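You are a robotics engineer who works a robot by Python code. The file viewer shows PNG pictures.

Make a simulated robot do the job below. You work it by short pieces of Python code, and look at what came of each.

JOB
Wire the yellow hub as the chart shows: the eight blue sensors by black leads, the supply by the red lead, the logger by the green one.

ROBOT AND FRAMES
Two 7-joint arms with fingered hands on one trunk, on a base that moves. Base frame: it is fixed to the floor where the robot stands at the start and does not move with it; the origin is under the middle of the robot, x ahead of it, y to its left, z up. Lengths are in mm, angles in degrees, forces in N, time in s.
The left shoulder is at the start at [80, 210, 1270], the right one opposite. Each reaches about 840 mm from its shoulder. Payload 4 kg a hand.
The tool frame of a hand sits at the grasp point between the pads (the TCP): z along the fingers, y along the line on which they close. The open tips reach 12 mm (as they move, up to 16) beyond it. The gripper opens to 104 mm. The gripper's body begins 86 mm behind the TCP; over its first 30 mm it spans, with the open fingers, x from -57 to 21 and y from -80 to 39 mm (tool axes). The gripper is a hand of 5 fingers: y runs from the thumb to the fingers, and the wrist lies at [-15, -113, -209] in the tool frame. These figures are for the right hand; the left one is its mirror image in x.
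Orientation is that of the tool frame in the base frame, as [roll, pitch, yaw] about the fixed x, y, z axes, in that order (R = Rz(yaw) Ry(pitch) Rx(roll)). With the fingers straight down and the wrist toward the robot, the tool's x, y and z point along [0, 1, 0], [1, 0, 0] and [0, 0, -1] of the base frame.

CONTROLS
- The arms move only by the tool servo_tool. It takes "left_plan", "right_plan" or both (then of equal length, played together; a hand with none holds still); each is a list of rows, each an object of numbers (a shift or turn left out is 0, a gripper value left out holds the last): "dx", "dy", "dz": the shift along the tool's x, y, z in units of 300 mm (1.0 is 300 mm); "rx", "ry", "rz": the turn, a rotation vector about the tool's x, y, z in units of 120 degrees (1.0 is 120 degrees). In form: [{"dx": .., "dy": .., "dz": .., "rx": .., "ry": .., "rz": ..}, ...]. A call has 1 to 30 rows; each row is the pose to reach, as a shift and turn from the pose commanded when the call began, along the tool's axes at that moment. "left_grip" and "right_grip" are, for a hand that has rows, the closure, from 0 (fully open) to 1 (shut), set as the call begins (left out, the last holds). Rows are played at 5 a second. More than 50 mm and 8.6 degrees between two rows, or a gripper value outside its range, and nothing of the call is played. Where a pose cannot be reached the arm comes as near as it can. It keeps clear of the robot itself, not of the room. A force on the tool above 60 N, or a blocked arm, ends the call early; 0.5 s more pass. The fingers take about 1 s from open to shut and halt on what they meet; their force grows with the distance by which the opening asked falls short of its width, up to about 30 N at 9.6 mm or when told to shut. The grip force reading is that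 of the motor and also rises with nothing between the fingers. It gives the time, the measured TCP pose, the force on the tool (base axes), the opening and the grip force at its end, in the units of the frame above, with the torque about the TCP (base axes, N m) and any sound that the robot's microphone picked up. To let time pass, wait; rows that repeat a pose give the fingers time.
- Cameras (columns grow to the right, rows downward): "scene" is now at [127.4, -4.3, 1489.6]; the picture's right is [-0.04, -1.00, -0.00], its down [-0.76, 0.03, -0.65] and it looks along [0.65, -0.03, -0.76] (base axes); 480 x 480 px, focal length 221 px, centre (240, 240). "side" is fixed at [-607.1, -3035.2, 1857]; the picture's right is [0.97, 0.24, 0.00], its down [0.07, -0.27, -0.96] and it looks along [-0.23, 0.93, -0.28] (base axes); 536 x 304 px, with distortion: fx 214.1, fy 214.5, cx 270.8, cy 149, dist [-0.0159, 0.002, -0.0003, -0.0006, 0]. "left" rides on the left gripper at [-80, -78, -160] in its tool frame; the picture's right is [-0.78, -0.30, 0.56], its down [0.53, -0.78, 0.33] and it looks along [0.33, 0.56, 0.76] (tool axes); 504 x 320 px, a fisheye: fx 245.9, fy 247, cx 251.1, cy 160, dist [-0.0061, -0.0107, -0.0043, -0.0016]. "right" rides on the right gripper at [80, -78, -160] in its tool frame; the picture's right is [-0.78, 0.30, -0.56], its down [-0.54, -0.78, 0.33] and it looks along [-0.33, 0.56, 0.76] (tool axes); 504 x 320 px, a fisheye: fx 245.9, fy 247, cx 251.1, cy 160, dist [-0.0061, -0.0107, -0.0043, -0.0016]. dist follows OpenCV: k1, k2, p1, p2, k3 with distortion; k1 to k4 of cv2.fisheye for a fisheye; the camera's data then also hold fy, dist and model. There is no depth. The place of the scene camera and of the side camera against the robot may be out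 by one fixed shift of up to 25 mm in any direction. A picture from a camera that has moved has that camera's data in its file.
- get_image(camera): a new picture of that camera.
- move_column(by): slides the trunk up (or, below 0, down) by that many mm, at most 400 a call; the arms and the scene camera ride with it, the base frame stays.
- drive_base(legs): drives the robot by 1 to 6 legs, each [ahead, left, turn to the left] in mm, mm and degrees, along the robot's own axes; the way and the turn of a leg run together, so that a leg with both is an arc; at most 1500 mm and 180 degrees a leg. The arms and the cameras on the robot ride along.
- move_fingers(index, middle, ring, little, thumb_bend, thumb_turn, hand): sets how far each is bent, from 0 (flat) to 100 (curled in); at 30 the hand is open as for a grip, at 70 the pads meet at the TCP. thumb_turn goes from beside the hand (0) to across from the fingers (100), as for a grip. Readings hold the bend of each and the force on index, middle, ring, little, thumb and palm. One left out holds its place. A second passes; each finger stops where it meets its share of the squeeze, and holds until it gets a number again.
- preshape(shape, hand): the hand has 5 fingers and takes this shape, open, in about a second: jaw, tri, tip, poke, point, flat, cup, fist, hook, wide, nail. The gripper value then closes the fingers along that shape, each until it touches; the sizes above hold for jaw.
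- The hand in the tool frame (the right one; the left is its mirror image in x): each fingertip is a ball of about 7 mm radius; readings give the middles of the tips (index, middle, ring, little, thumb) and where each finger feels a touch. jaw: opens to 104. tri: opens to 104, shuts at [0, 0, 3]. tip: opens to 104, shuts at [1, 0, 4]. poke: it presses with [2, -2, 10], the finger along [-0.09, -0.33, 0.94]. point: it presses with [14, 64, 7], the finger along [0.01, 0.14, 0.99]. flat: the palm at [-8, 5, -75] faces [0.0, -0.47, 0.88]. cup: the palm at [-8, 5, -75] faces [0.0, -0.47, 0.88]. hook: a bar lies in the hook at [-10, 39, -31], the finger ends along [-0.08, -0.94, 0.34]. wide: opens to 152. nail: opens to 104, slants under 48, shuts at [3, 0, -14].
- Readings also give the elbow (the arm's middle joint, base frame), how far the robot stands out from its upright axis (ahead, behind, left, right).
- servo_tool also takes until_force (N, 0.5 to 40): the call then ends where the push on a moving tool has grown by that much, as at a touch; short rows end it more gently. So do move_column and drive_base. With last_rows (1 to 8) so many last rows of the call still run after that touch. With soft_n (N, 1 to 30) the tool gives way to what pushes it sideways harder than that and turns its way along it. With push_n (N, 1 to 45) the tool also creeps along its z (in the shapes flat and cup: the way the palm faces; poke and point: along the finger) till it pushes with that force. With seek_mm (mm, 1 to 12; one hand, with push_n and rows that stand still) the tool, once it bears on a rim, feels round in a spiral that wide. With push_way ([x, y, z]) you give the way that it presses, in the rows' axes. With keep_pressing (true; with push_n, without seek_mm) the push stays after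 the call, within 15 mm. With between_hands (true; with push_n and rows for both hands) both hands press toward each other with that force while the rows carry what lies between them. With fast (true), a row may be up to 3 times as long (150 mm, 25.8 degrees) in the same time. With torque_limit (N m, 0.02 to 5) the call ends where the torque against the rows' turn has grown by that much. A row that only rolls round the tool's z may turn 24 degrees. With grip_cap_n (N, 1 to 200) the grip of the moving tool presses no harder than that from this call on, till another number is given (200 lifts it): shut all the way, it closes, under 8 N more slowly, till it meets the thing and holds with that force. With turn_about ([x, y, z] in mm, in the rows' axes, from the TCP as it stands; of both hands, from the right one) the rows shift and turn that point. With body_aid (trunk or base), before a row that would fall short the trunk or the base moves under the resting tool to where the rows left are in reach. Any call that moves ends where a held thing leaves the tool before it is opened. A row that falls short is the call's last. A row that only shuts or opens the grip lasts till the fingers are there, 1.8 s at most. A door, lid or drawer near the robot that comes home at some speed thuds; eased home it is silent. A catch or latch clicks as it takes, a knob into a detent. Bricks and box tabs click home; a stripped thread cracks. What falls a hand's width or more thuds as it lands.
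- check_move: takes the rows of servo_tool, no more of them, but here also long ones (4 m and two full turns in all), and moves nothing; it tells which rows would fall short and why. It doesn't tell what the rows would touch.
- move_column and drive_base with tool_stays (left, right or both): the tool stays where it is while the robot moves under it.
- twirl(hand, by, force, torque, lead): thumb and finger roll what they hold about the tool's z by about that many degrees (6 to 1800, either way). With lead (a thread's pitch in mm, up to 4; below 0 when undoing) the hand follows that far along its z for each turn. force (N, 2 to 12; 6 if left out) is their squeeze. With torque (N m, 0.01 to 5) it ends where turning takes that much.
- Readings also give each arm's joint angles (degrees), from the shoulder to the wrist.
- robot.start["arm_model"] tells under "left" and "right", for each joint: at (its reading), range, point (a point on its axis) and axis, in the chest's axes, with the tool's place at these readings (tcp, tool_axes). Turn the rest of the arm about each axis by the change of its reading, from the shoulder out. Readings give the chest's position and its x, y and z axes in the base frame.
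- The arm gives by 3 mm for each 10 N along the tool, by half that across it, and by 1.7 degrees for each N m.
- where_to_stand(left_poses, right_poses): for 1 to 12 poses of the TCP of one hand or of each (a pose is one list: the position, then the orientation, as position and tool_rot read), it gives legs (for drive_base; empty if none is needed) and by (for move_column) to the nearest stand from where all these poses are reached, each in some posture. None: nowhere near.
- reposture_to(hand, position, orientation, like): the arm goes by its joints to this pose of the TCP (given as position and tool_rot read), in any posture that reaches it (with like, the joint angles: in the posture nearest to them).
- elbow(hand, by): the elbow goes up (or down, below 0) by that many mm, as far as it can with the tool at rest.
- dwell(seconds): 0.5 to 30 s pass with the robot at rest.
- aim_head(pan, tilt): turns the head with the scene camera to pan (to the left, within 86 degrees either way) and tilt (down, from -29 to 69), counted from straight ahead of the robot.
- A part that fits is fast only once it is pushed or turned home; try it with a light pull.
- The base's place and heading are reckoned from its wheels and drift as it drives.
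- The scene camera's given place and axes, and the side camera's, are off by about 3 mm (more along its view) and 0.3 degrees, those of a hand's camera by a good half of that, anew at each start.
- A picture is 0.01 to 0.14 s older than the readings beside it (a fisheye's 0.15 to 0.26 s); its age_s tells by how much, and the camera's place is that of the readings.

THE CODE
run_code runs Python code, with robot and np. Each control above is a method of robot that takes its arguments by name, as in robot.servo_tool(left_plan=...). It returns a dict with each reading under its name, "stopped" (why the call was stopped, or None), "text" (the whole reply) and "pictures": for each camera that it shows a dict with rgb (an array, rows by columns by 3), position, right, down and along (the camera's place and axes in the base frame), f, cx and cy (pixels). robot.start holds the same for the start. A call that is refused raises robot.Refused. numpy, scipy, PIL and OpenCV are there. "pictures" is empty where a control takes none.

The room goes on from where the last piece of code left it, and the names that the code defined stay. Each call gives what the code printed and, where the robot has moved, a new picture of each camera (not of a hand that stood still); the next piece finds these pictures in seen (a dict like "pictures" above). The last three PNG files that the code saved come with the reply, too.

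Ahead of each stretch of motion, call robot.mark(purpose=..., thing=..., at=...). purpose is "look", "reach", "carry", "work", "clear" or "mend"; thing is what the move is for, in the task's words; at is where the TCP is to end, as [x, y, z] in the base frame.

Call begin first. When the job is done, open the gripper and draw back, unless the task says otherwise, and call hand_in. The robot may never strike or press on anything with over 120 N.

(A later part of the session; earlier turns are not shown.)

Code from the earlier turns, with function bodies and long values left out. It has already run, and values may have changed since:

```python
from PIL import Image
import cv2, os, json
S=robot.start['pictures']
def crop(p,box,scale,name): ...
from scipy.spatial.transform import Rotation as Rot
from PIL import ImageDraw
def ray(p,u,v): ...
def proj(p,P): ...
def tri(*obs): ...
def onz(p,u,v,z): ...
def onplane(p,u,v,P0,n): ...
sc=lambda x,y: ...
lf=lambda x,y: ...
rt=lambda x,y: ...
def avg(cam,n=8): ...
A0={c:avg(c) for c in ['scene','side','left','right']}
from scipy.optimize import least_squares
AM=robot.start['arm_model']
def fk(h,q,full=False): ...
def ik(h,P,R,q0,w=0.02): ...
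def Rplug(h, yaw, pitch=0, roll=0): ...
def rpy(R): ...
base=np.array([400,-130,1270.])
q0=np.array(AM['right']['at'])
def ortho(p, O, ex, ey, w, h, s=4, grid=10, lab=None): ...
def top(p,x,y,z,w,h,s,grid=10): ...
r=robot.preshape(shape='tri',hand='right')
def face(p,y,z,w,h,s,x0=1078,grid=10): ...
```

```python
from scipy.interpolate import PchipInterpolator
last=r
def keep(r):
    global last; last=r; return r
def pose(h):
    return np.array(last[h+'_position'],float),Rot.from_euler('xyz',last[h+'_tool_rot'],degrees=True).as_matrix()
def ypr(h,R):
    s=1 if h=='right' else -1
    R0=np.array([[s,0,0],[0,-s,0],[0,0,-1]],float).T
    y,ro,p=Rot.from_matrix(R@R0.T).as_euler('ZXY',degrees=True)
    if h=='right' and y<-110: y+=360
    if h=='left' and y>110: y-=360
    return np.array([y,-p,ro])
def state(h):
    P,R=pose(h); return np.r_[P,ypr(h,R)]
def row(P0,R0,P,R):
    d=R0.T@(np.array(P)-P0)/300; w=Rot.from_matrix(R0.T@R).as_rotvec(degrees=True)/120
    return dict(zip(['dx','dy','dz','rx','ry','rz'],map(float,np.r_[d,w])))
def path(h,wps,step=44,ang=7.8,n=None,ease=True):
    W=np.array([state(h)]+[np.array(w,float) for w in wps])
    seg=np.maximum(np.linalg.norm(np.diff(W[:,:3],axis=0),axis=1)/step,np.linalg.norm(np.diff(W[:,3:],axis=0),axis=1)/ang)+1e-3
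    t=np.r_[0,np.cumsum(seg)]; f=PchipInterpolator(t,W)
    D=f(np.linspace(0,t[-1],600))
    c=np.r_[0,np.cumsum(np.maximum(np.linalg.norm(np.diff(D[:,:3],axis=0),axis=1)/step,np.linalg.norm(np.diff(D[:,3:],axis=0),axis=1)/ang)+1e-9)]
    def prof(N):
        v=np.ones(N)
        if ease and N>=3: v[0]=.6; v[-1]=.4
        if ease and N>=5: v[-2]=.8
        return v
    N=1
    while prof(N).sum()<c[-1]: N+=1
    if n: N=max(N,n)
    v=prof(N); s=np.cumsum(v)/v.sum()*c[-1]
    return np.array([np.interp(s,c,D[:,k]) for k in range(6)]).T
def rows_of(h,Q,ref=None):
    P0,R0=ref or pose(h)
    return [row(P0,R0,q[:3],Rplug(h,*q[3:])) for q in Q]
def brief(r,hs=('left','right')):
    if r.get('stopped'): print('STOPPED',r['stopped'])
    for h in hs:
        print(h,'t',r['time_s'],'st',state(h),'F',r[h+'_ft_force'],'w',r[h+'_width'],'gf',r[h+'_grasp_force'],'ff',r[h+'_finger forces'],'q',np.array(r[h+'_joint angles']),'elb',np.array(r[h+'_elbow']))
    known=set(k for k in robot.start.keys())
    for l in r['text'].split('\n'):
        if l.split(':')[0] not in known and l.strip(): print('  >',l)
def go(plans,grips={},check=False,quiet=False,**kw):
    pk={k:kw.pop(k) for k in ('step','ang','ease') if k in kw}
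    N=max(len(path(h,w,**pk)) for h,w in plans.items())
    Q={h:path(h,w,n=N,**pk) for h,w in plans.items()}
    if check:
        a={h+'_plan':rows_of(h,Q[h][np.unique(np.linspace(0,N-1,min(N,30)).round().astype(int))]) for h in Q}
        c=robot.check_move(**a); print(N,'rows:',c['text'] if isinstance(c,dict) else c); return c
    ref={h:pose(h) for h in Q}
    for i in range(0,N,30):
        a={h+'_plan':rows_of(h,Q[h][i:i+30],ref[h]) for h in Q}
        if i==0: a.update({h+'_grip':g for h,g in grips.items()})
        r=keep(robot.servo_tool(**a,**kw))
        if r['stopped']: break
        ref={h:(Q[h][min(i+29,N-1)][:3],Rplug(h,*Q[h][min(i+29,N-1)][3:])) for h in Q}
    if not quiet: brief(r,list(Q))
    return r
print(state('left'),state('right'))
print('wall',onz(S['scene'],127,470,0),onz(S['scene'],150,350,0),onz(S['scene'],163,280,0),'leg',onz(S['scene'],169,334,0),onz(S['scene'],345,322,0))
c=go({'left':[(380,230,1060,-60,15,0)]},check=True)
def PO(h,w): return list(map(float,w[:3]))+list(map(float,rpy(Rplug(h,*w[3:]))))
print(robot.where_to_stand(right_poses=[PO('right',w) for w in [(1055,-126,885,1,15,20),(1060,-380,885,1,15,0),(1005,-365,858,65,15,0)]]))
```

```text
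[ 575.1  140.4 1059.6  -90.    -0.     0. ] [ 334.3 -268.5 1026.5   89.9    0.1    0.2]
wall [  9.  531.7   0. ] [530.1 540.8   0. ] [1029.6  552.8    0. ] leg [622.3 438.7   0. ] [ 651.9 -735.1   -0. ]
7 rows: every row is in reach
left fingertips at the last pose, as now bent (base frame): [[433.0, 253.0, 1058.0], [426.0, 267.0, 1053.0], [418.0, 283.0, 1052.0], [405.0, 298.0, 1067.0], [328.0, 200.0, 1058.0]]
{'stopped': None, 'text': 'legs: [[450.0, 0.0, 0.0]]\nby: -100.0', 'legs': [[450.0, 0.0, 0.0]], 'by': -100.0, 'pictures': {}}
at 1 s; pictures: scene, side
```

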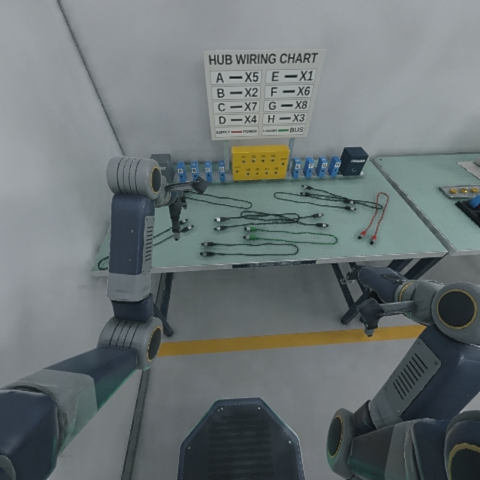

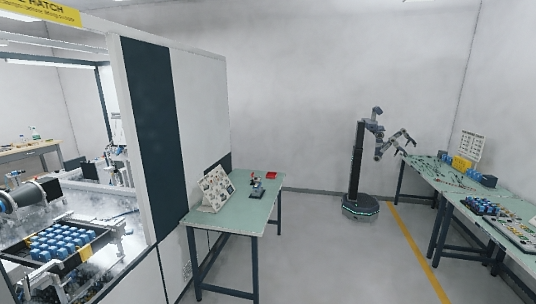

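```python
robot.mark(purpose='reach',thing='wiring bench, black leads',at=[820,-20,1060])
keep(robot.preshape(shape='tri',hand='left'))
go({'left':[(360,230,1060,-80,10,0)]},{'left':0.68})
r=keep(robot.drive_base(legs=[[460,-250,0]]))
brief(r); print(r['robot x, y, heading'],r['left_fingertips'],r['chest position'])
A1={c:avg(c) for c in ['scene','left','right']}
top(A1['scene'],850,-130,852,1300,600,1.1,50).save('a.png')
top(A1['right'],920,-450,852,600,300,2.2,50).save('b.png')
face(A1['scene'],-140,940,440,240,3,grid=20).save('c.png')
```

```text
left t 4.1 st [ 360.8  229.2 1059.1  -80.2    9.8    0.1] F [0.6, 0.4, -0.1] w 33.1 gf 0.0 ff [0.1, 0.1, 0.0, 0.1, 0.0, 0.0] q [  58.4   23.4  -44.3  140.4   27.2 -115.    23.3] elb [125.  307.6 990.1]
  > left joints allow a turn about the tool's z of: [240.0, -10.0]
left t 7.6 st [ 812.1  -19.8 1058.8  -80.     9.7   -0.1] F [0.2, -0.1, 0.1] w 33.1 gf 0.0 ff [0.1, 0.0, 0.0, 0.0, 0.1, 0.0] q [  58.3   23.4  -44.1  140.4   27.3 -115.2   23.2] elb [575.9  56.1 989.8]
right t 7.6 st [ 787.7 -516.9 1025.9   90.1    0.1    0. ] F [-0.3, 0.4, -0.3] w 102.1 gf 0.0 ff [0.0, 0.1, 0.0, 0.1, 0.0, 0.1] q [   7.8    7.3   20.8  141.4   15.9 -114.3  -18.1] elb [ 552.4 -457.1  969.2]
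[456.9, -247.4, 0.4] [[-7.8, 24.5, 3.8], [8.7, 24.6, 4.4], [25.0, -7.5, -54.4], [36.2, -7.2, -62.1], [0.1, -25.1, 2.9]] [455.7, -250.8, 1269.7]
at 8 s; pictures: scene, right, left, side, a.png, b.png, c.png
```

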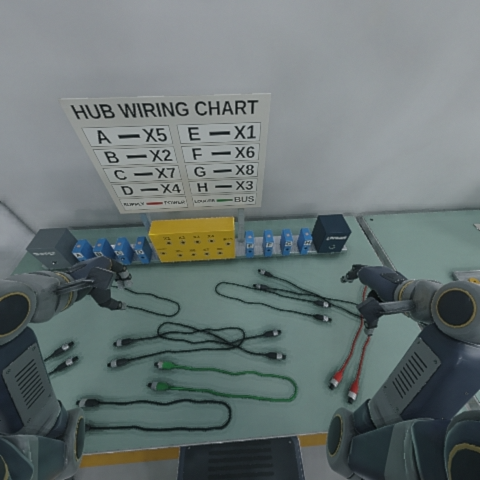

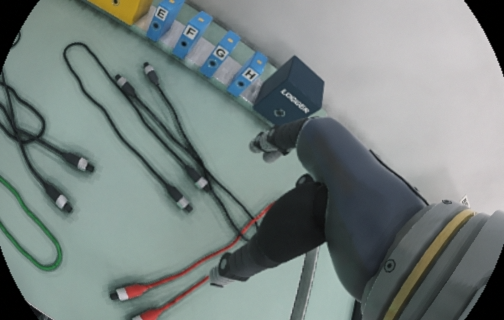

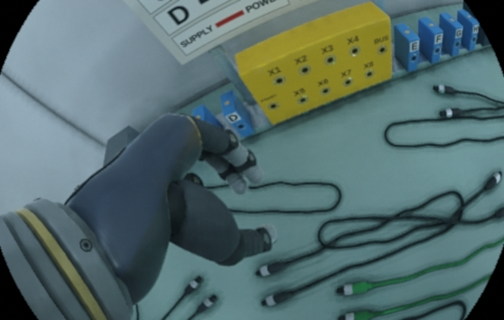

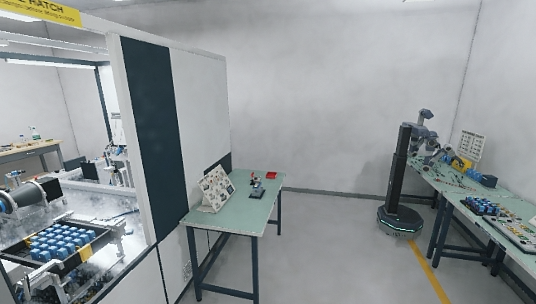

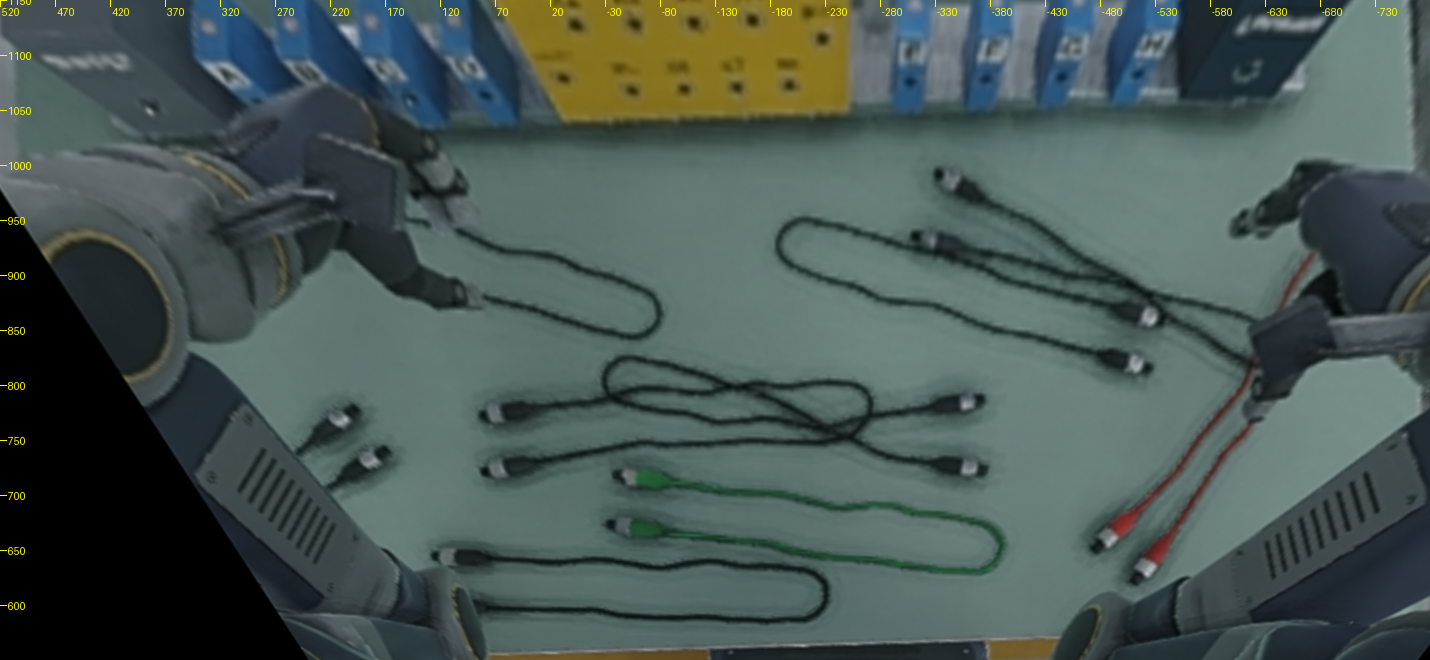

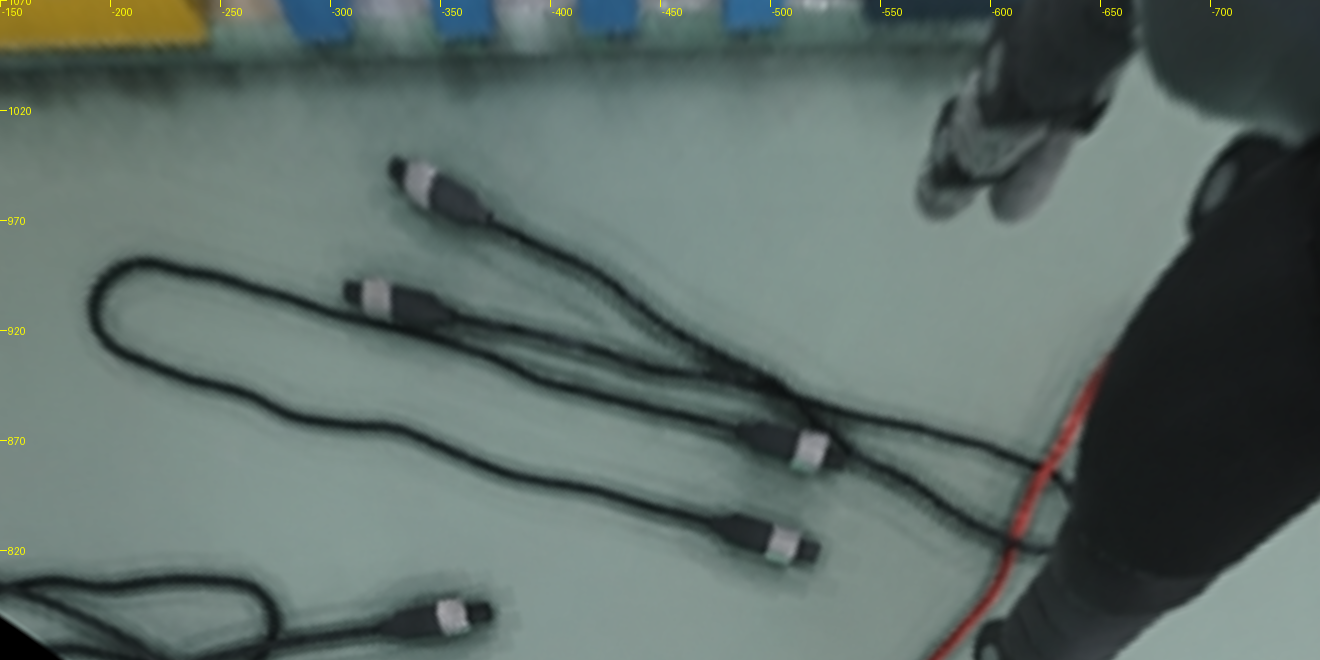

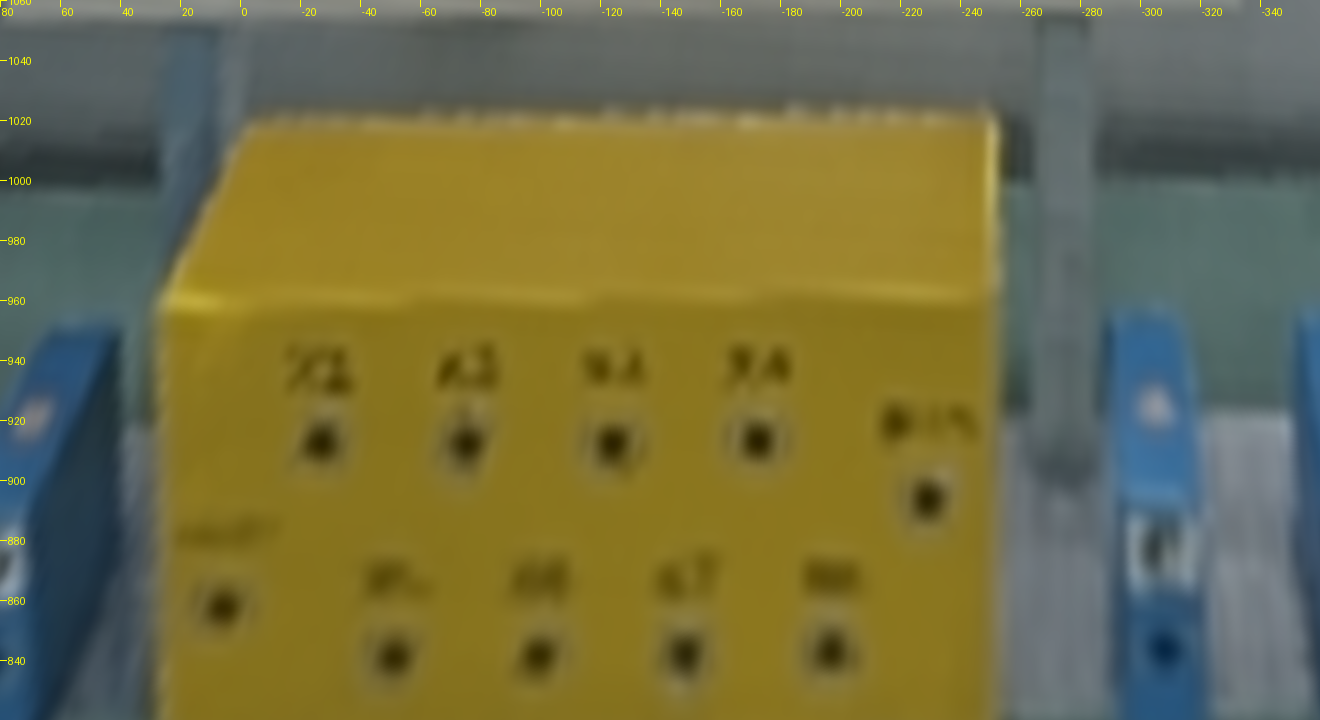

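```python
crop(A1['left'],(210,0,504,150),5,'a.png')
crop(A1['right'],(90,0,340,140),5,'b.png')
crop(A1['scene'],(20,195,360,285),4.5,'c.png')
```

```text
at 8 s; pictures: a.png, b.png, c.png
```

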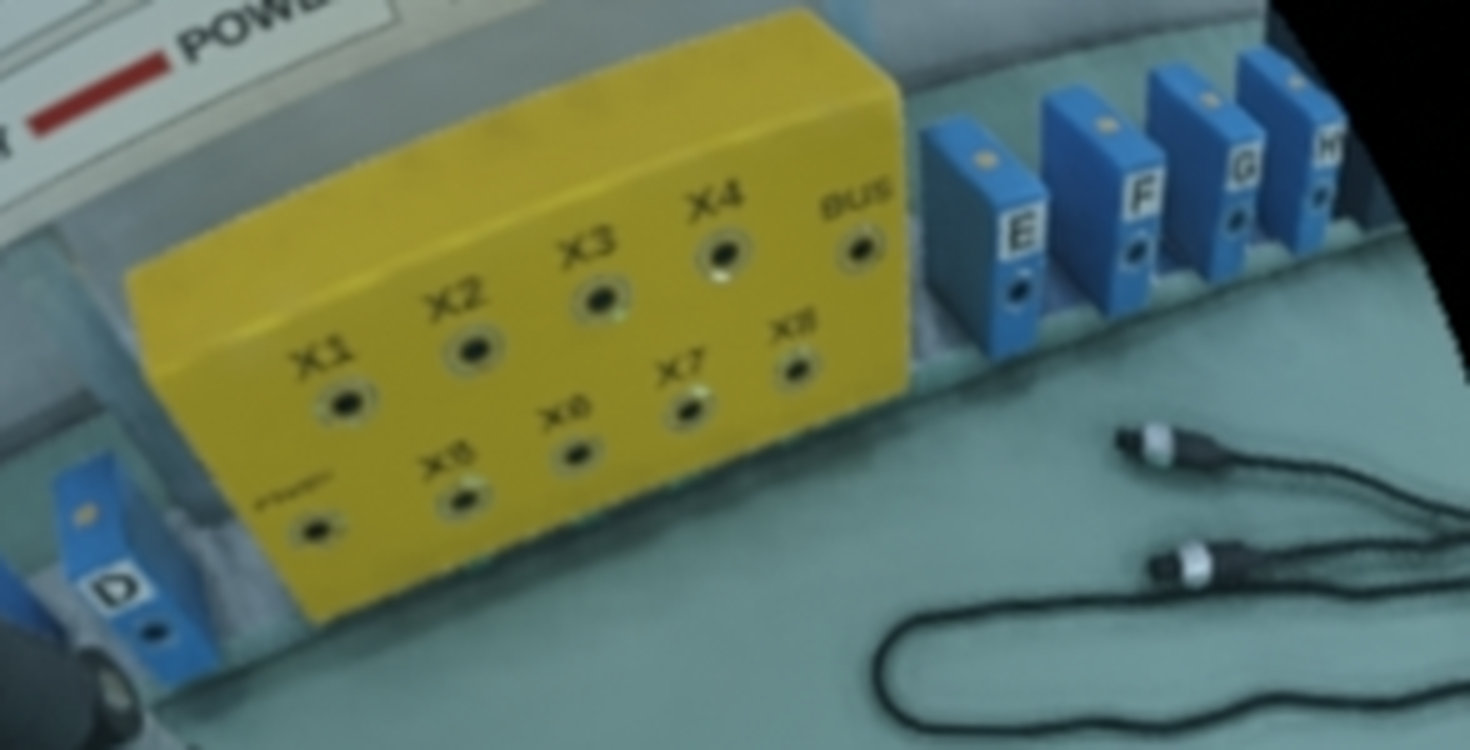

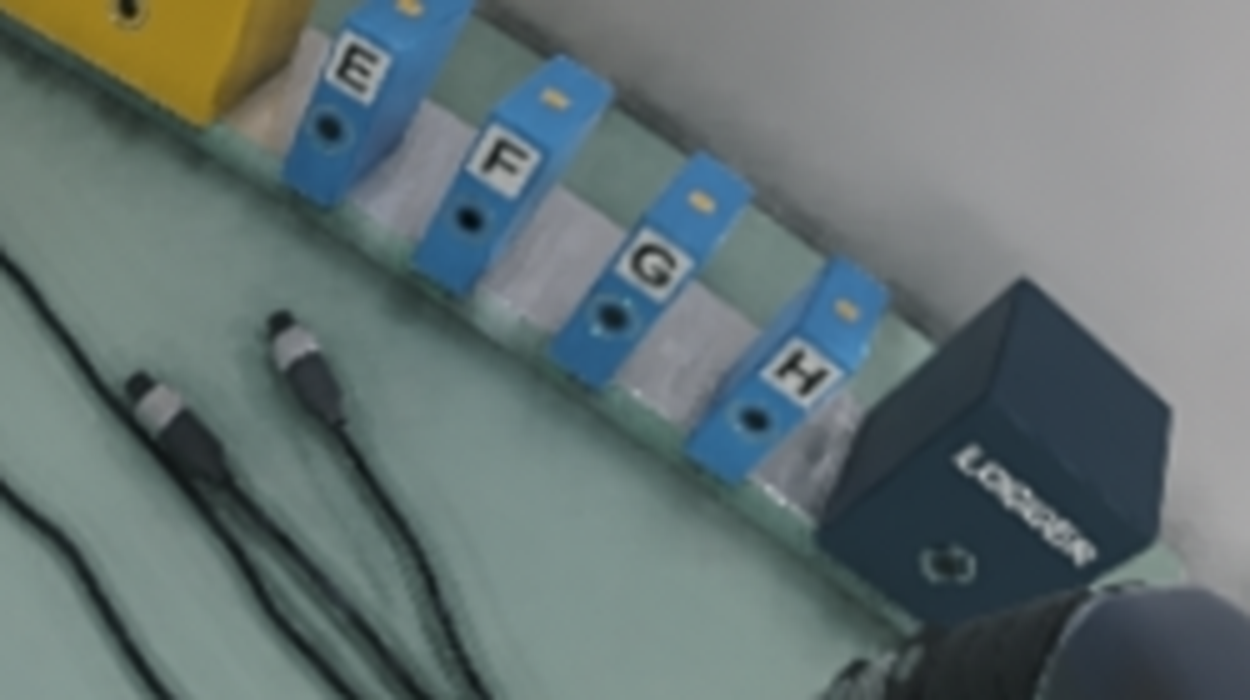

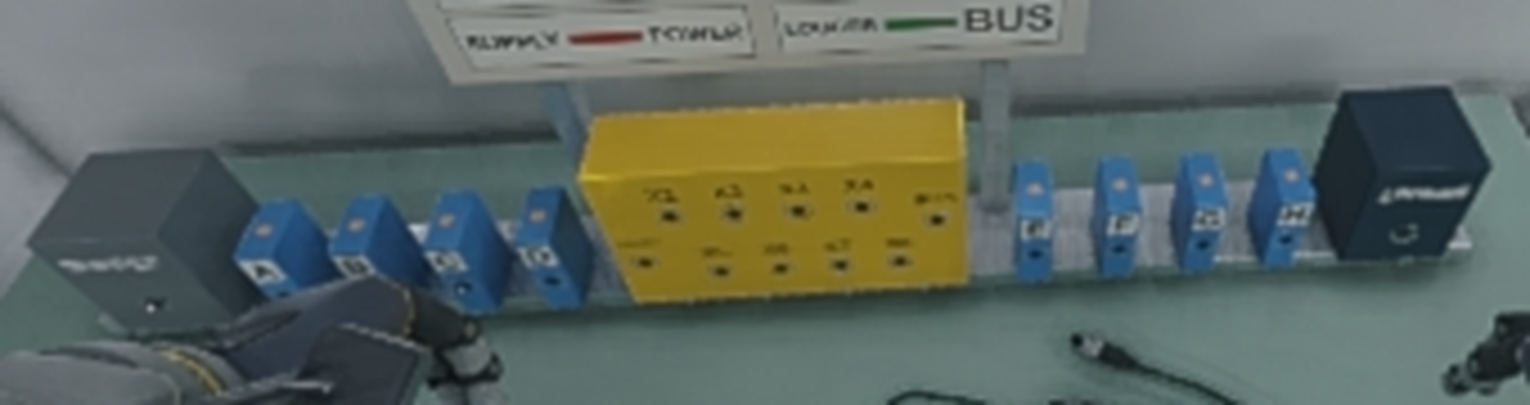

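```python
from scipy import ndimage as ndi
def dark(p,u,v,r=3.5):
    g=p['rgb'].astype(float).max(2)
    for it in range(4):
        yy,xx=np.mgrid[int(v-r-2):int(v+r+3),int(u-r-2):int(u+r+3)]
        ok=(yy>=0)&(yy<g.shape[0])&(xx>=0)&(xx<g.shape[1]); yy=yy[ok];xx=xx[ok]
        m=np.hypot(xx-u,yy-v)<=r; a=g[yy[m],xx[m]]
        w=np.clip((a.min()+np.percentile(a,75))/2*1.1-a,0,None)
        u=(w*xx[m]).sum()/w.sum(); v=(w*yy[m]).sum()/w.sum()
    return u,v
Lp=dict(X1=(346,402),X2=(474,349),X3=(600,299),X4=(723,254),BUS=(861,249),POWER=(316,529),X5=(464,499),X6=(576,453),X7=(689,410),X8=(796,369),D=(154,632),E=(1019,290),F=(1136,251),G=(1237,220),H=(1319,196))
Rp=dict(X8=(126,8),E=(329,129),F=(469,218),G=(613,317),H=(755,419),LOG=(947,564))
Sp=dict(X1=(670,216),X2=(734,213),X3=(798,211),X4=(862,207),BUS=(936,219),POWER=(644,262),X5=(721,271),X6=(781,268),X7=(840,265),X8=(900,261),C=(462,288),D=(551,281),E=(1034,253),F=(1118,248),G=(1203,245),H=(1287,240),LOG=(1404,233),SUP=(153,304))
OB={}
for k,(x,y) in Lp.items(): OB.setdefault(k,[]).append((A1['left'],*dark(A1['left'],210+x/5-.5,y/5-.5)))
for k,(x,y) in Rp.items(): OB.setdefault(k,[]).append((A1['right'],*dark(A1['right'],90+x/5-.5,y/5-.5,3)))
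for k,(x,y) in Sp.items(): OB.setdefault(k,[]).append((A1['scene'],*(dark(A1['scene'],20+x/4.5-.5,195+y/4.5-.5,2.2) if k not in('LOG','SUP') else (20+x/4.5-.5,195+y/4.5-.5))))
for k,o in OB.items():
    if len(o)>1: print(k,*tri(*o), (tri(*o[:2]) if len(o)>2 else ''))
l1=lambda x,y:(A1['left'],210+x/5-.5,y/5-.5); r1=lambda x,y:(A1['right'],90+x/5-.5,y/5-.5); s1=lambda x,y:(A1['scene'],20+x/4.5-.5,195+y/4.5-.5)
print('nut1',tri(l1(1158,443),r1(296,346)),tri(l1(1158,443),r1(296,346),s1(1092,346)))
print('nut2',tri(l1(1195,565),r1(158,405)))
print('hub top back R',tri(l1(808,8),s1(962,98)),'front R',tri(l1(900,88),s1(966,160)),'bot R',tri(l1(908,388),s1(968,284),r1(207,127)))
print('chart BL',tri((A1['left'],183,64),s1(455,85)))
```

```text
X1 [1006.8  -58.8  991.1] [0.9, 0.9] 
X2 [1011.8  -99.1  986.5] [0.3, 0.3] 
X3 [1016.7 -140.1  982.7] [0.1, 0.1] 
X4 [1020.5 -182.2  980.3] [0.1, 0.1] 
BUS [1024.5 -231.9  960. ] [0.3, 0.3] 
POWER [999.9 -33.6 952.4] [0.1, 0.1] 
X5 [1008.6  -79.   929.6] [0.6, 0.6] 
X6 [1013.6 -119.4  925.2] [0.6, 0.6] 
X7 [1018.4 -161.   920.7] [0.6, 0.6] 
X8 [1031.4 -205.5  905.2] [3.0, 2.5, 3.0] (array([1031.2, -207.2,  905.3]), [2.2, 2.2])
D [980.4  21.4 960.4] [0.6, 0.6] 
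E [1033.3 -304.8  905.9] [2.4, 2.5, 1.4] (array([1033.1, -305.6,  905.8]), [2.3, 2.3])
F [1034.9 -366.6  906.3] [2.1, 2.6, 1.1] (array([1034.4, -367.1,  906.2]), [2.3, 2.3])
G [1035.7 -428.4  907.3] [1.9, 2.8, 0.9] (array([1035.1, -427.9,  907.4]), [2.3, 2.3])
H [1021.8 -486.4  921.9] [1.8, 3.7, 4.7] (array([1018.7, -486.2,  921.7]), [1.6, 1.6])
LOG [1044.8 -582.1  901.6] [3.3, 3.3] 
nut1 (array([ 980.8, -344.5,  862.8]), [1.6, 1.6]) (array([ 980.4, -343.9,  862.8]), [2.1, 1.3, 1.3])
nut2 (array([ 927.8, -324.8,  864.8]), [1.2, 1.2])
hub top back R (array([1086.2, -252.3, 1015.4]), [1.3, 1.3]) front R (array([1029.8, -253.4, 1014.1]), [0.0, 0.0]) bot R (array([1034.5, -254.6,  872. ]), [2.9, 2.7, 1.8])
chart BL (array([1072.3,   71.7, 1051.1]), [4.8, 4.8])
at 8 s; pictures: none, as the robot has not moved
```

```python
# bundle adjustment: panel model + camera errors + one offset for each stand
def tag(p,cam,st): p['cam']=cam;p['st']=st;return p
for c in ('scene','left','right'): tag(A0[c],c,0);tag(A1[c],c,1)
OBS=[]  # (picture,name,u,v,sigma)
for k,o in OB.items():
    for p,u,v in o:
        if not(k=='H' and p['cam']=='left'): OBS.append((p,k,u,v,.5 if k not in('LOG','SUP') else .8))
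for k,(x,y) in dict(SUP=(156,286),A=(229,217),B=(285,168),C=(343,120),D=(402,75),POWER=(460,10)).items():
    OBS.append((A0['left'],k,*dark(A0['left'],*lf(x,y)[1:],3),.5))
for k,(x,y) in dict(E=(666,66),F=(709,96),G=(748,133),H=(783,170),LOG=(833,221)).items():
    OBS.append((A0['right'],k,*dark(A0['right'],*rt(x,y)[1:],2),.7))
for k,(x,y) in dict(C=(275,584),D=(328,583),E=(624,570),F=(676,568),G=(728,566),H=(778,564),POWER=(389,566),X1=(415,526),X2=(453,524),X3=(492,523),X4=(531,521),BUS=(572,535),X5=(432,575),X6=(469,574),X7=(506,572),X8=(543,571)).items():
    OBS.append((A0['scene'],k,*dark(A0['scene'],*sc(x,y)[1:],1.8),.5))
def topuv(p,x,y,z=852): return proj(p,(x,y,z))
# nuts, read off the rectified pictures
nu={'n2a':[(A0['left'],*lf(555,301)[1:]),(A0['scene'],*sc(314,759)[1:]),(A1['scene'],*topuv(A1['scene'],775,72))],
    'n4a':[(A0['left'],*topuv(A0['left'],665,99.7)),(A0['scene'],*sc(263,857)[1:]),(A1['scene'],*topuv(A1['scene'],645,113))],
    'n3a':[(A0['right'],*rt(638,232)[1:]),(A0['scene'],*sc(722,740)[1:]),(A1['right'],*topuv(A1['right'],790,-355.5)),(A1['scene'],*topuv(A1['scene'],785,-360))],
    'n6a':[l1(1158,443),r1(296,346),s1(1092,346)],'n6b':[l1(1195,565),r1(158,405)],
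    'nga':[(A0['left'],*lf(765,256)[1:]),(A0['scene'],*sc(433,794)[1:]),(A0['right'],*rt(322,45)[1:]),(A1['scene'],*topuv(A1['scene'],718,-50))],
    'n7b':[(A1['right'],*topuv(A1['right'],823,-506)),(A1['scene'],*topuv(A1['scene'],819,-512))]}
for k,o in nu.items():
    for p,u,v in o: OBS.append((p,k,u,v,.8))
SOCK=['SUP','A','B','C','D','POWER','X1','X2','X3','X4','X5','X6','X7','X8','BUS','E','F','G','H','LOG']
PAR={'c_left':np.zeros(6),'c_right':np.zeros(6),'c_scene':np.zeros(6),'shift':np.zeros(3),'s0':np.array([15.,-10,0]),'plane':np.array([1030.,1.7]),'znut':np.array([863.]),
     'pan':np.array([-125.,906,62,180,44,66])}
for k,v in dict(POWER=(105,922),BUS=(-105,955),SUP=(450,905),LOG=(-450,905)).items(): PAR[k]=np.array(v,float)
PAR['dz']=np.array([0.,0,0]); PAR['hub']=np.array([66.,44.])
for k,o in nu.items():
    X=onz(*o[-1],863); PAR[k]=X[:2]
def sock_local(k,Q):
    yc,z0,ds,d0,dh,dv=Q['pan']
    if k in 'ABCD': return np.array([Q['dz'][0],d0+ds*(3-'ABCD'.index(k)),z0])
    if k in 'EFGH': return np.array([Q['dz'][0],-d0-ds*'EFGH'.index(k),z0])
    if k[0]=='X':
        i=int(k[1])-1
        return np.array([0,Q['hub'][0]-dh*i,z0+Q['dz'][1]+dv]) if i<4 else np.array([0,Q['hub'][1]-dh*(i-4),z0+Q['dz'][1]])
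    return np.array([Q['dz'][2] if k in('SUP','LOG') else 0,*Q[k]])
def point(k,st,Q=None):
    Q=Q or PAR
    if k in SOCK:
        l=sock_local(k,Q); a=np.radians(Q['plane'][1])
        X=np.array([Q['plane'][0]+l[0]*np.cos(a)-l[1]*np.sin(a),Q['pan'][0]+l[0]*np.sin(a)+l[1]*np.cos(a),l[2]])
    else: X=np.r_[Q[k],Q['znut']] if len(Q[k])==2 else Q[k].copy()
    if st!=1:
        s=Q['s%d'%st]; a=np.radians(s[2]); d=X[:2]-(1030,-125)
        X=np.array([1030+d[0]*np.cos(a)-d[1]*np.sin(a)+s[0],-125+d[0]*np.sin(a)+d[1]*np.cos(a)+s[1],X[2]])
    return X
def cal(p,Q=None):
    Q=Q or PAR
    c=Q['c_'+p['cam']]; R=np.array([p['right'],p['down'],p['along']]).T
    q=dict(p); q['position']=p['position']+R@c[:3]+(Q['shift'] if p['cam']=='scene' else 0)
    R=R@Rot.from_rotvec(np.radians(c[3:])).as_matrix(); q['right'],q['down'],q['along']=R.T
    return q
TOUCH=[]  # (name,stand,point,sigma3)
def BA(show=True,only=None):
    ks=[k for k in PAR if only is None or k in only]; ix=np.cumsum([0]+[len(PAR[k]) for k in ks])
    un=lambda x:{**PAR,**{k:x[ix[i]:ix[i+1]] for i,k in enumerate(ks)}}
    def f(x):
        Q=un(x); cc={}; pc={}; r=[]
        for p,k,u,v,s in OBS:
            if id(p) not in cc: cc[id(p)]=cal(p,Q)
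            if (k,p['st']) not in pc: pc[k,p['st']]=point(k,p['st'],Q)
            r.append((proj(cc[id(p)],pc[k,p['st']])-(u,v))/s)
        for k,st,X,s in TOUCH: r.append((point(k,st,Q)-X)/s)
        r+=[Q['c_left']/[1.3,1.3,2,.2,.2,.2],Q['c_right']/[1.3,1.3,2,.2,.2,.2],Q['c_scene']/[2,2,4,.3,.3,.3],Q['shift']/14,Q['dz']/4]
        r+=[Q[k]/[40,40,2] for k in Q if k[0]=='s' and k[1:].isdigit()]
        return np.concatenate(r)
    s=least_squares(f,np.concatenate([PAR[k] for k in ks]),loss='soft_l1',f_scale=1.5)
    PAR.update({k:np.array(v) for k,v in un(s.x).items()})
    sd=un(np.sqrt(np.diag(np.linalg.pinv(s.jac.T@s.jac))))
    if show:
        for k in ks:
            if k[0]!='n': print(k,np.round(PAR[k],2).tolist(),'+-',np.round(sd[k],2).tolist())
    e=s.fun[:2*len(OBS)].reshape(-1,2)
    print('rms',np.sqrt((e**2).mean()).round(2),'bad',[(o[0]['cam'],o[0]['st'],o[1],(x*o[4]).round(1).tolist()) for o,x in zip(OBS,e) if np.abs(x).max()>2.5])
BA()
for k in SOCK: print(k,point(k,1))
```

```text
c_left [0.03, -0.39, 3.53, -0.21, 0.19, -0.02] +- [1.27, 1.18, 2.58, 0.2, 0.17, 0.14]
c_right [1.15, 0.82, -2.0, 0.15, 0.41, 0.0] +- [1.47, 1.27, 2.18, 0.16, 0.16, 0.15]
c_scene [0.12, -0.0, 1.03, -0.02, -0.23, 0.1] +- [1.99, 1.99, 3.97, 0.15, 0.18, 0.15]
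shift [9.11, -6.44, -10.47] +- [3.63, 3.2, 4.41]
s0 [8.56, -2.16, -0.27] +- [2.74, 1.59, 0.19]
plane [1030.62, 1.65] +- [2.77, 0.2]
znut [859.34] +- [3.4]
pan [-131.72, 904.45, 62.11, 174.09, 43.0, 62.9] +- [1.9, 3.07, 0.5, 1.21, 0.35, 0.8]
POWER [104.13, 919.35] +- [0.91, 3.04]
BUS [-103.87, 948.91] +- [1.26, 2.96]
SUP [450.52, 905.19] +- [3.89, 3.79]
LOG [-449.16, 905.44] +- [3.41, 4.05]
dz [0.01, -0.4, -0.66] +- [1.12, 1.16, 2.78]
hub [75.09, 53.74] +- [0.75, 0.69]
rms 0.38 bad []
SUP [1017.   318.6  905.2]
A [1020.3  228.6  904.4]
B [1022.1  166.5  904.4]
C [1023.8  104.4  904.4]
D [1025.6   42.3  904.4]
POWER [1027.6  -27.6  919.4]
X1 [1028.5  -56.7  967. ]
X2 [1029.7  -99.6  967. ]
X3 [1030.9 -142.6  967. ]
X4 [1032.2 -185.6  967. ]
X5 [1029.1  -78.   904. ]
X6 [1030.3 -121.   904. ]
X7 [1031.5 -164.   904. ]
X8 [1032.8 -207.   904. ]
BUS [1033.6 -235.5  948.9]
E [1035.6 -305.7  904.4]
F [1037.4 -367.8  904.4]
G [1039.2 -429.9  904.4]
H [1041.  -492.   904.4]
LOG [1042.9 -580.7  905.4]
at 8 s; pictures: none, as the robot has not moved
```

```python
def to1(p):
    q=cal(p)
    if p['st']==1: return q
    s=PAR['s%d'%p['st']]; R=Rot.from_euler('z',-s[2],degrees=True).as_matrix(); c=np.array([1030,-125,0])
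    q['position']=R@(q['position']-c-(s[0],s[1],0))+c
    for k in('right','down','along'): q[k]=R@q[k]
    return q
s0,s1_,L1,R1=to1(A0['scene']),to1(A1['scene']),to1(A1['left']),to1(A1['right'])
print('TL',tri((s0,140+253/4-.5,30+84/4-.5),(s1_,60.5,98)))
print('TR',tri((s0,140+743/4-.5,30+76/4-.5),(s1_,272,93)))
print('BL',tri((s0,140+289/4-.5,30+440/4-.5),(s1_,20+455/4.5-.5,195+85/4.5-.5)))
print('BR',tri((s0,140+668/4-.5,30+428/4-.5),(s1_,20+1082/4.5-.5,195+52/4.5-.5)))
for nm,(x,y) in dict(hubTopBack=(808,8),hubTopFront=(900,88)).items(): print(nm,onplane(L1,*l1(x,y)[1:],(1034,-255,0),np.array([0,1,0.])))
n=np.array([np.cos(.029),np.sin(.029),0])
print('hub top',onplane(L1,*l1(600,190)[1:],point('X3',1),n),'E top',onplane(L1,*l1(1020,195)[1:],point('E',1),n),'log top',onplane(R1,*r1(1000,405)[1:],point('LOG',1),n))
top(R1,860,-560,855,260,160,5,20).save('a.png')
top(L1,780,-130,855,500,200,3,20).save('b.png')
crop(A1['scene'],(60,240,160,330),9,'c.png')
```

```text
TL (array([1103.5,   79.1, 1332.2]), [0.3, 0.3])
TR (array([1125.1, -345.8, 1329.4]), [1.3, 1.3])
BL (array([1089.2,   77.5, 1037.1]), [0.7, 0.7])
BR (array([1103.2, -339. , 1036.8]), [1.4, 1.4])
hubTopBack [1092.  -255.  1007.5]
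hubTopFront [1034.7 -255.  1007.9]
hub top [1031.2 -150.8 1007.3] E top [1035.6 -303.7  950.5] log top [1041.8 -545.3  975.1]
at 8 s; pictures: a.png, b.png, c.png
```

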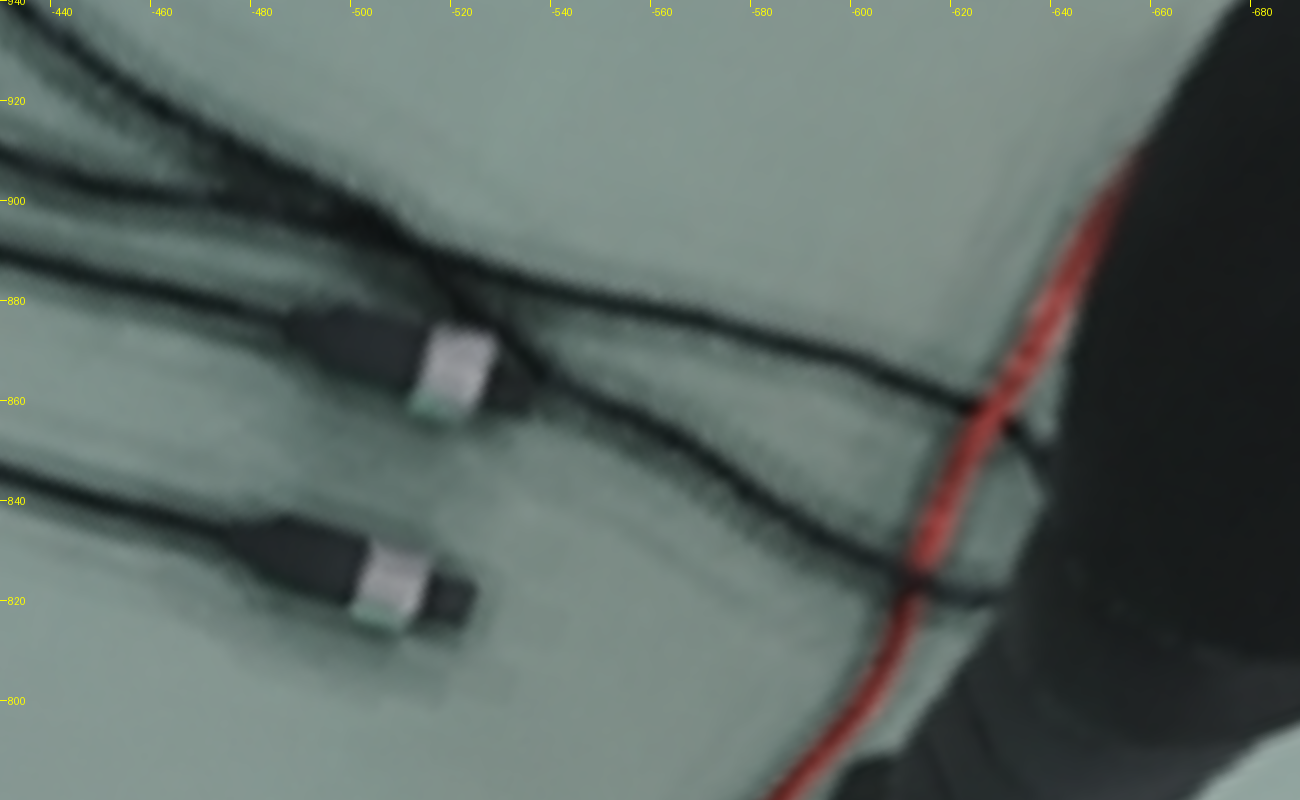

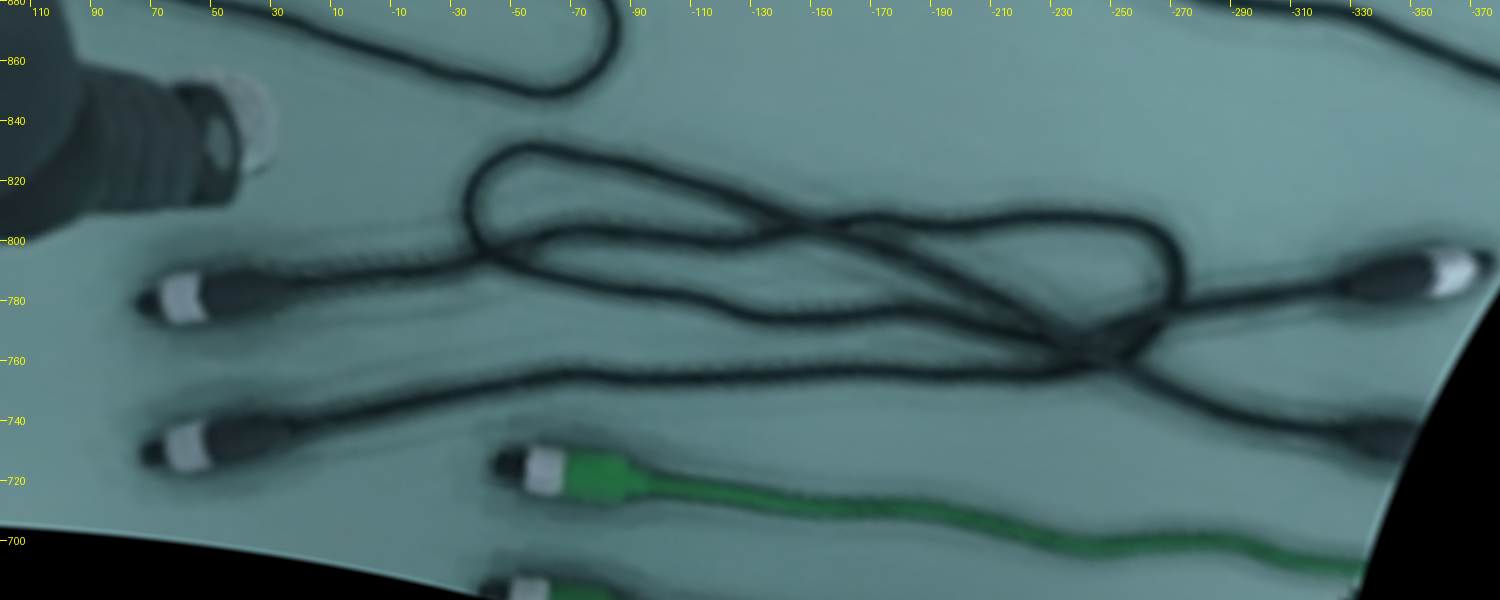

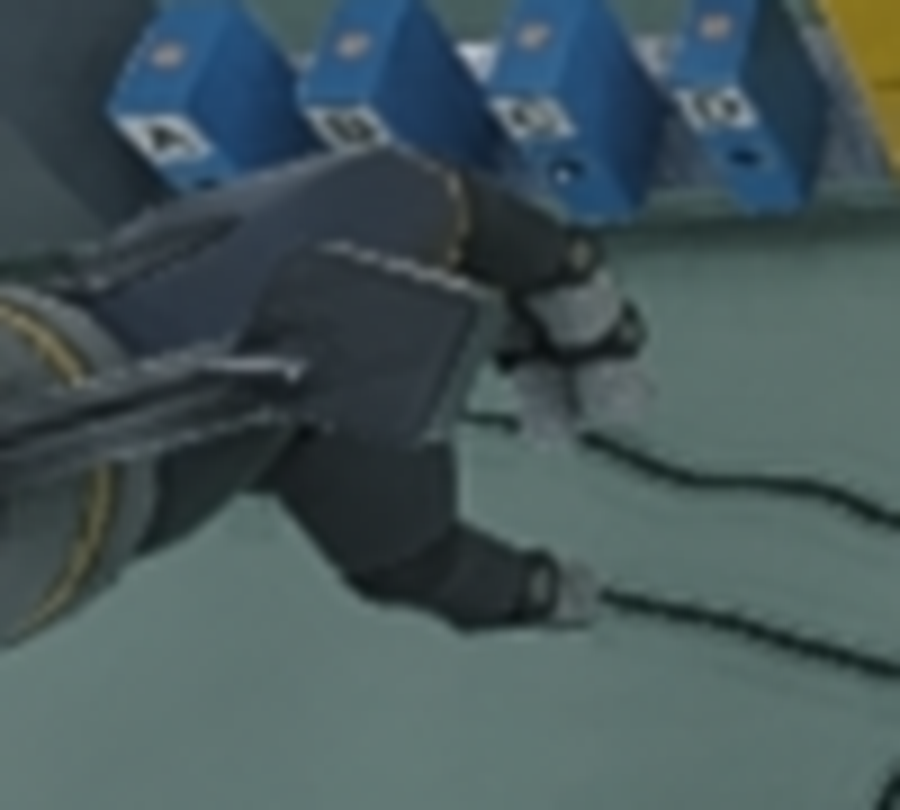

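```python
ST=1; ZT=851.
def dirv(yaw,pitch=0): a=np.radians(yaw);b=np.radians(pitch);return np.array([np.cos(a)*np.cos(b),np.sin(a)*np.cos(b),np.sin(b)])
n=point('n6a',1); T=n-16.5*dirv(63)
w=[(T[0]-6,T[1]-10,ZT+14+55,63,15,0)]
c=go({'right':w},check=True)
if 'every row' in c['text']:
    robot.mark(purpose='reach',thing='plug of a black lead (for sensor F)',at=[float(T[0]),float(T[1]),ZT+14])
    r=go({'right':w},{'right':0.68})
    print(r['right_fingertips'])
    def shot(cam,n=4):
        return tag(avg(cam,n),cam,ST)
    robot_p=H1=shot('right',6)
    top(cal(H1),n[0],n[1]-10,859.5,110,100,9).save('a.png')
    crop(H1,(120,40,380,280),4,'b.png')
```

```text
8 rows: every row is in reach
right fingertips at the last pose, as now bent (base frame): [[1024.0, -389.0, 919.0], [1018.0, -404.0, 914.0], [945.0, -401.0, 967.0], [938.0, -412.0, 971.0], [915.0, -342.0, 918.0]]
right t 10.2 st [ 967.6 -370.6  920.5   63.1   14.7   -0.1] F [0.5, 0.1, -1.2] w 33.6 gf 0.0 ff [0.0, 0.1, 0.0, 0.1, 0.0, 0.1] q [-16.4  13.    2.1 102.2 -14.9 -78.1  44.4] elb [ 581.9 -447.1  973.4]
  > right joints allow a turn about the tool's z of: [170.0, -230.0]
[[9.6, 23.9, 4.1], [-7.5, 23.7, 4.3], [-25.8, -6.7, -55.3], [-36.3, -8.2, -61.9], [0.4, -23.8, 2.6]]
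at 10 s; pictures: scene, right, side, a.png, b.png
```

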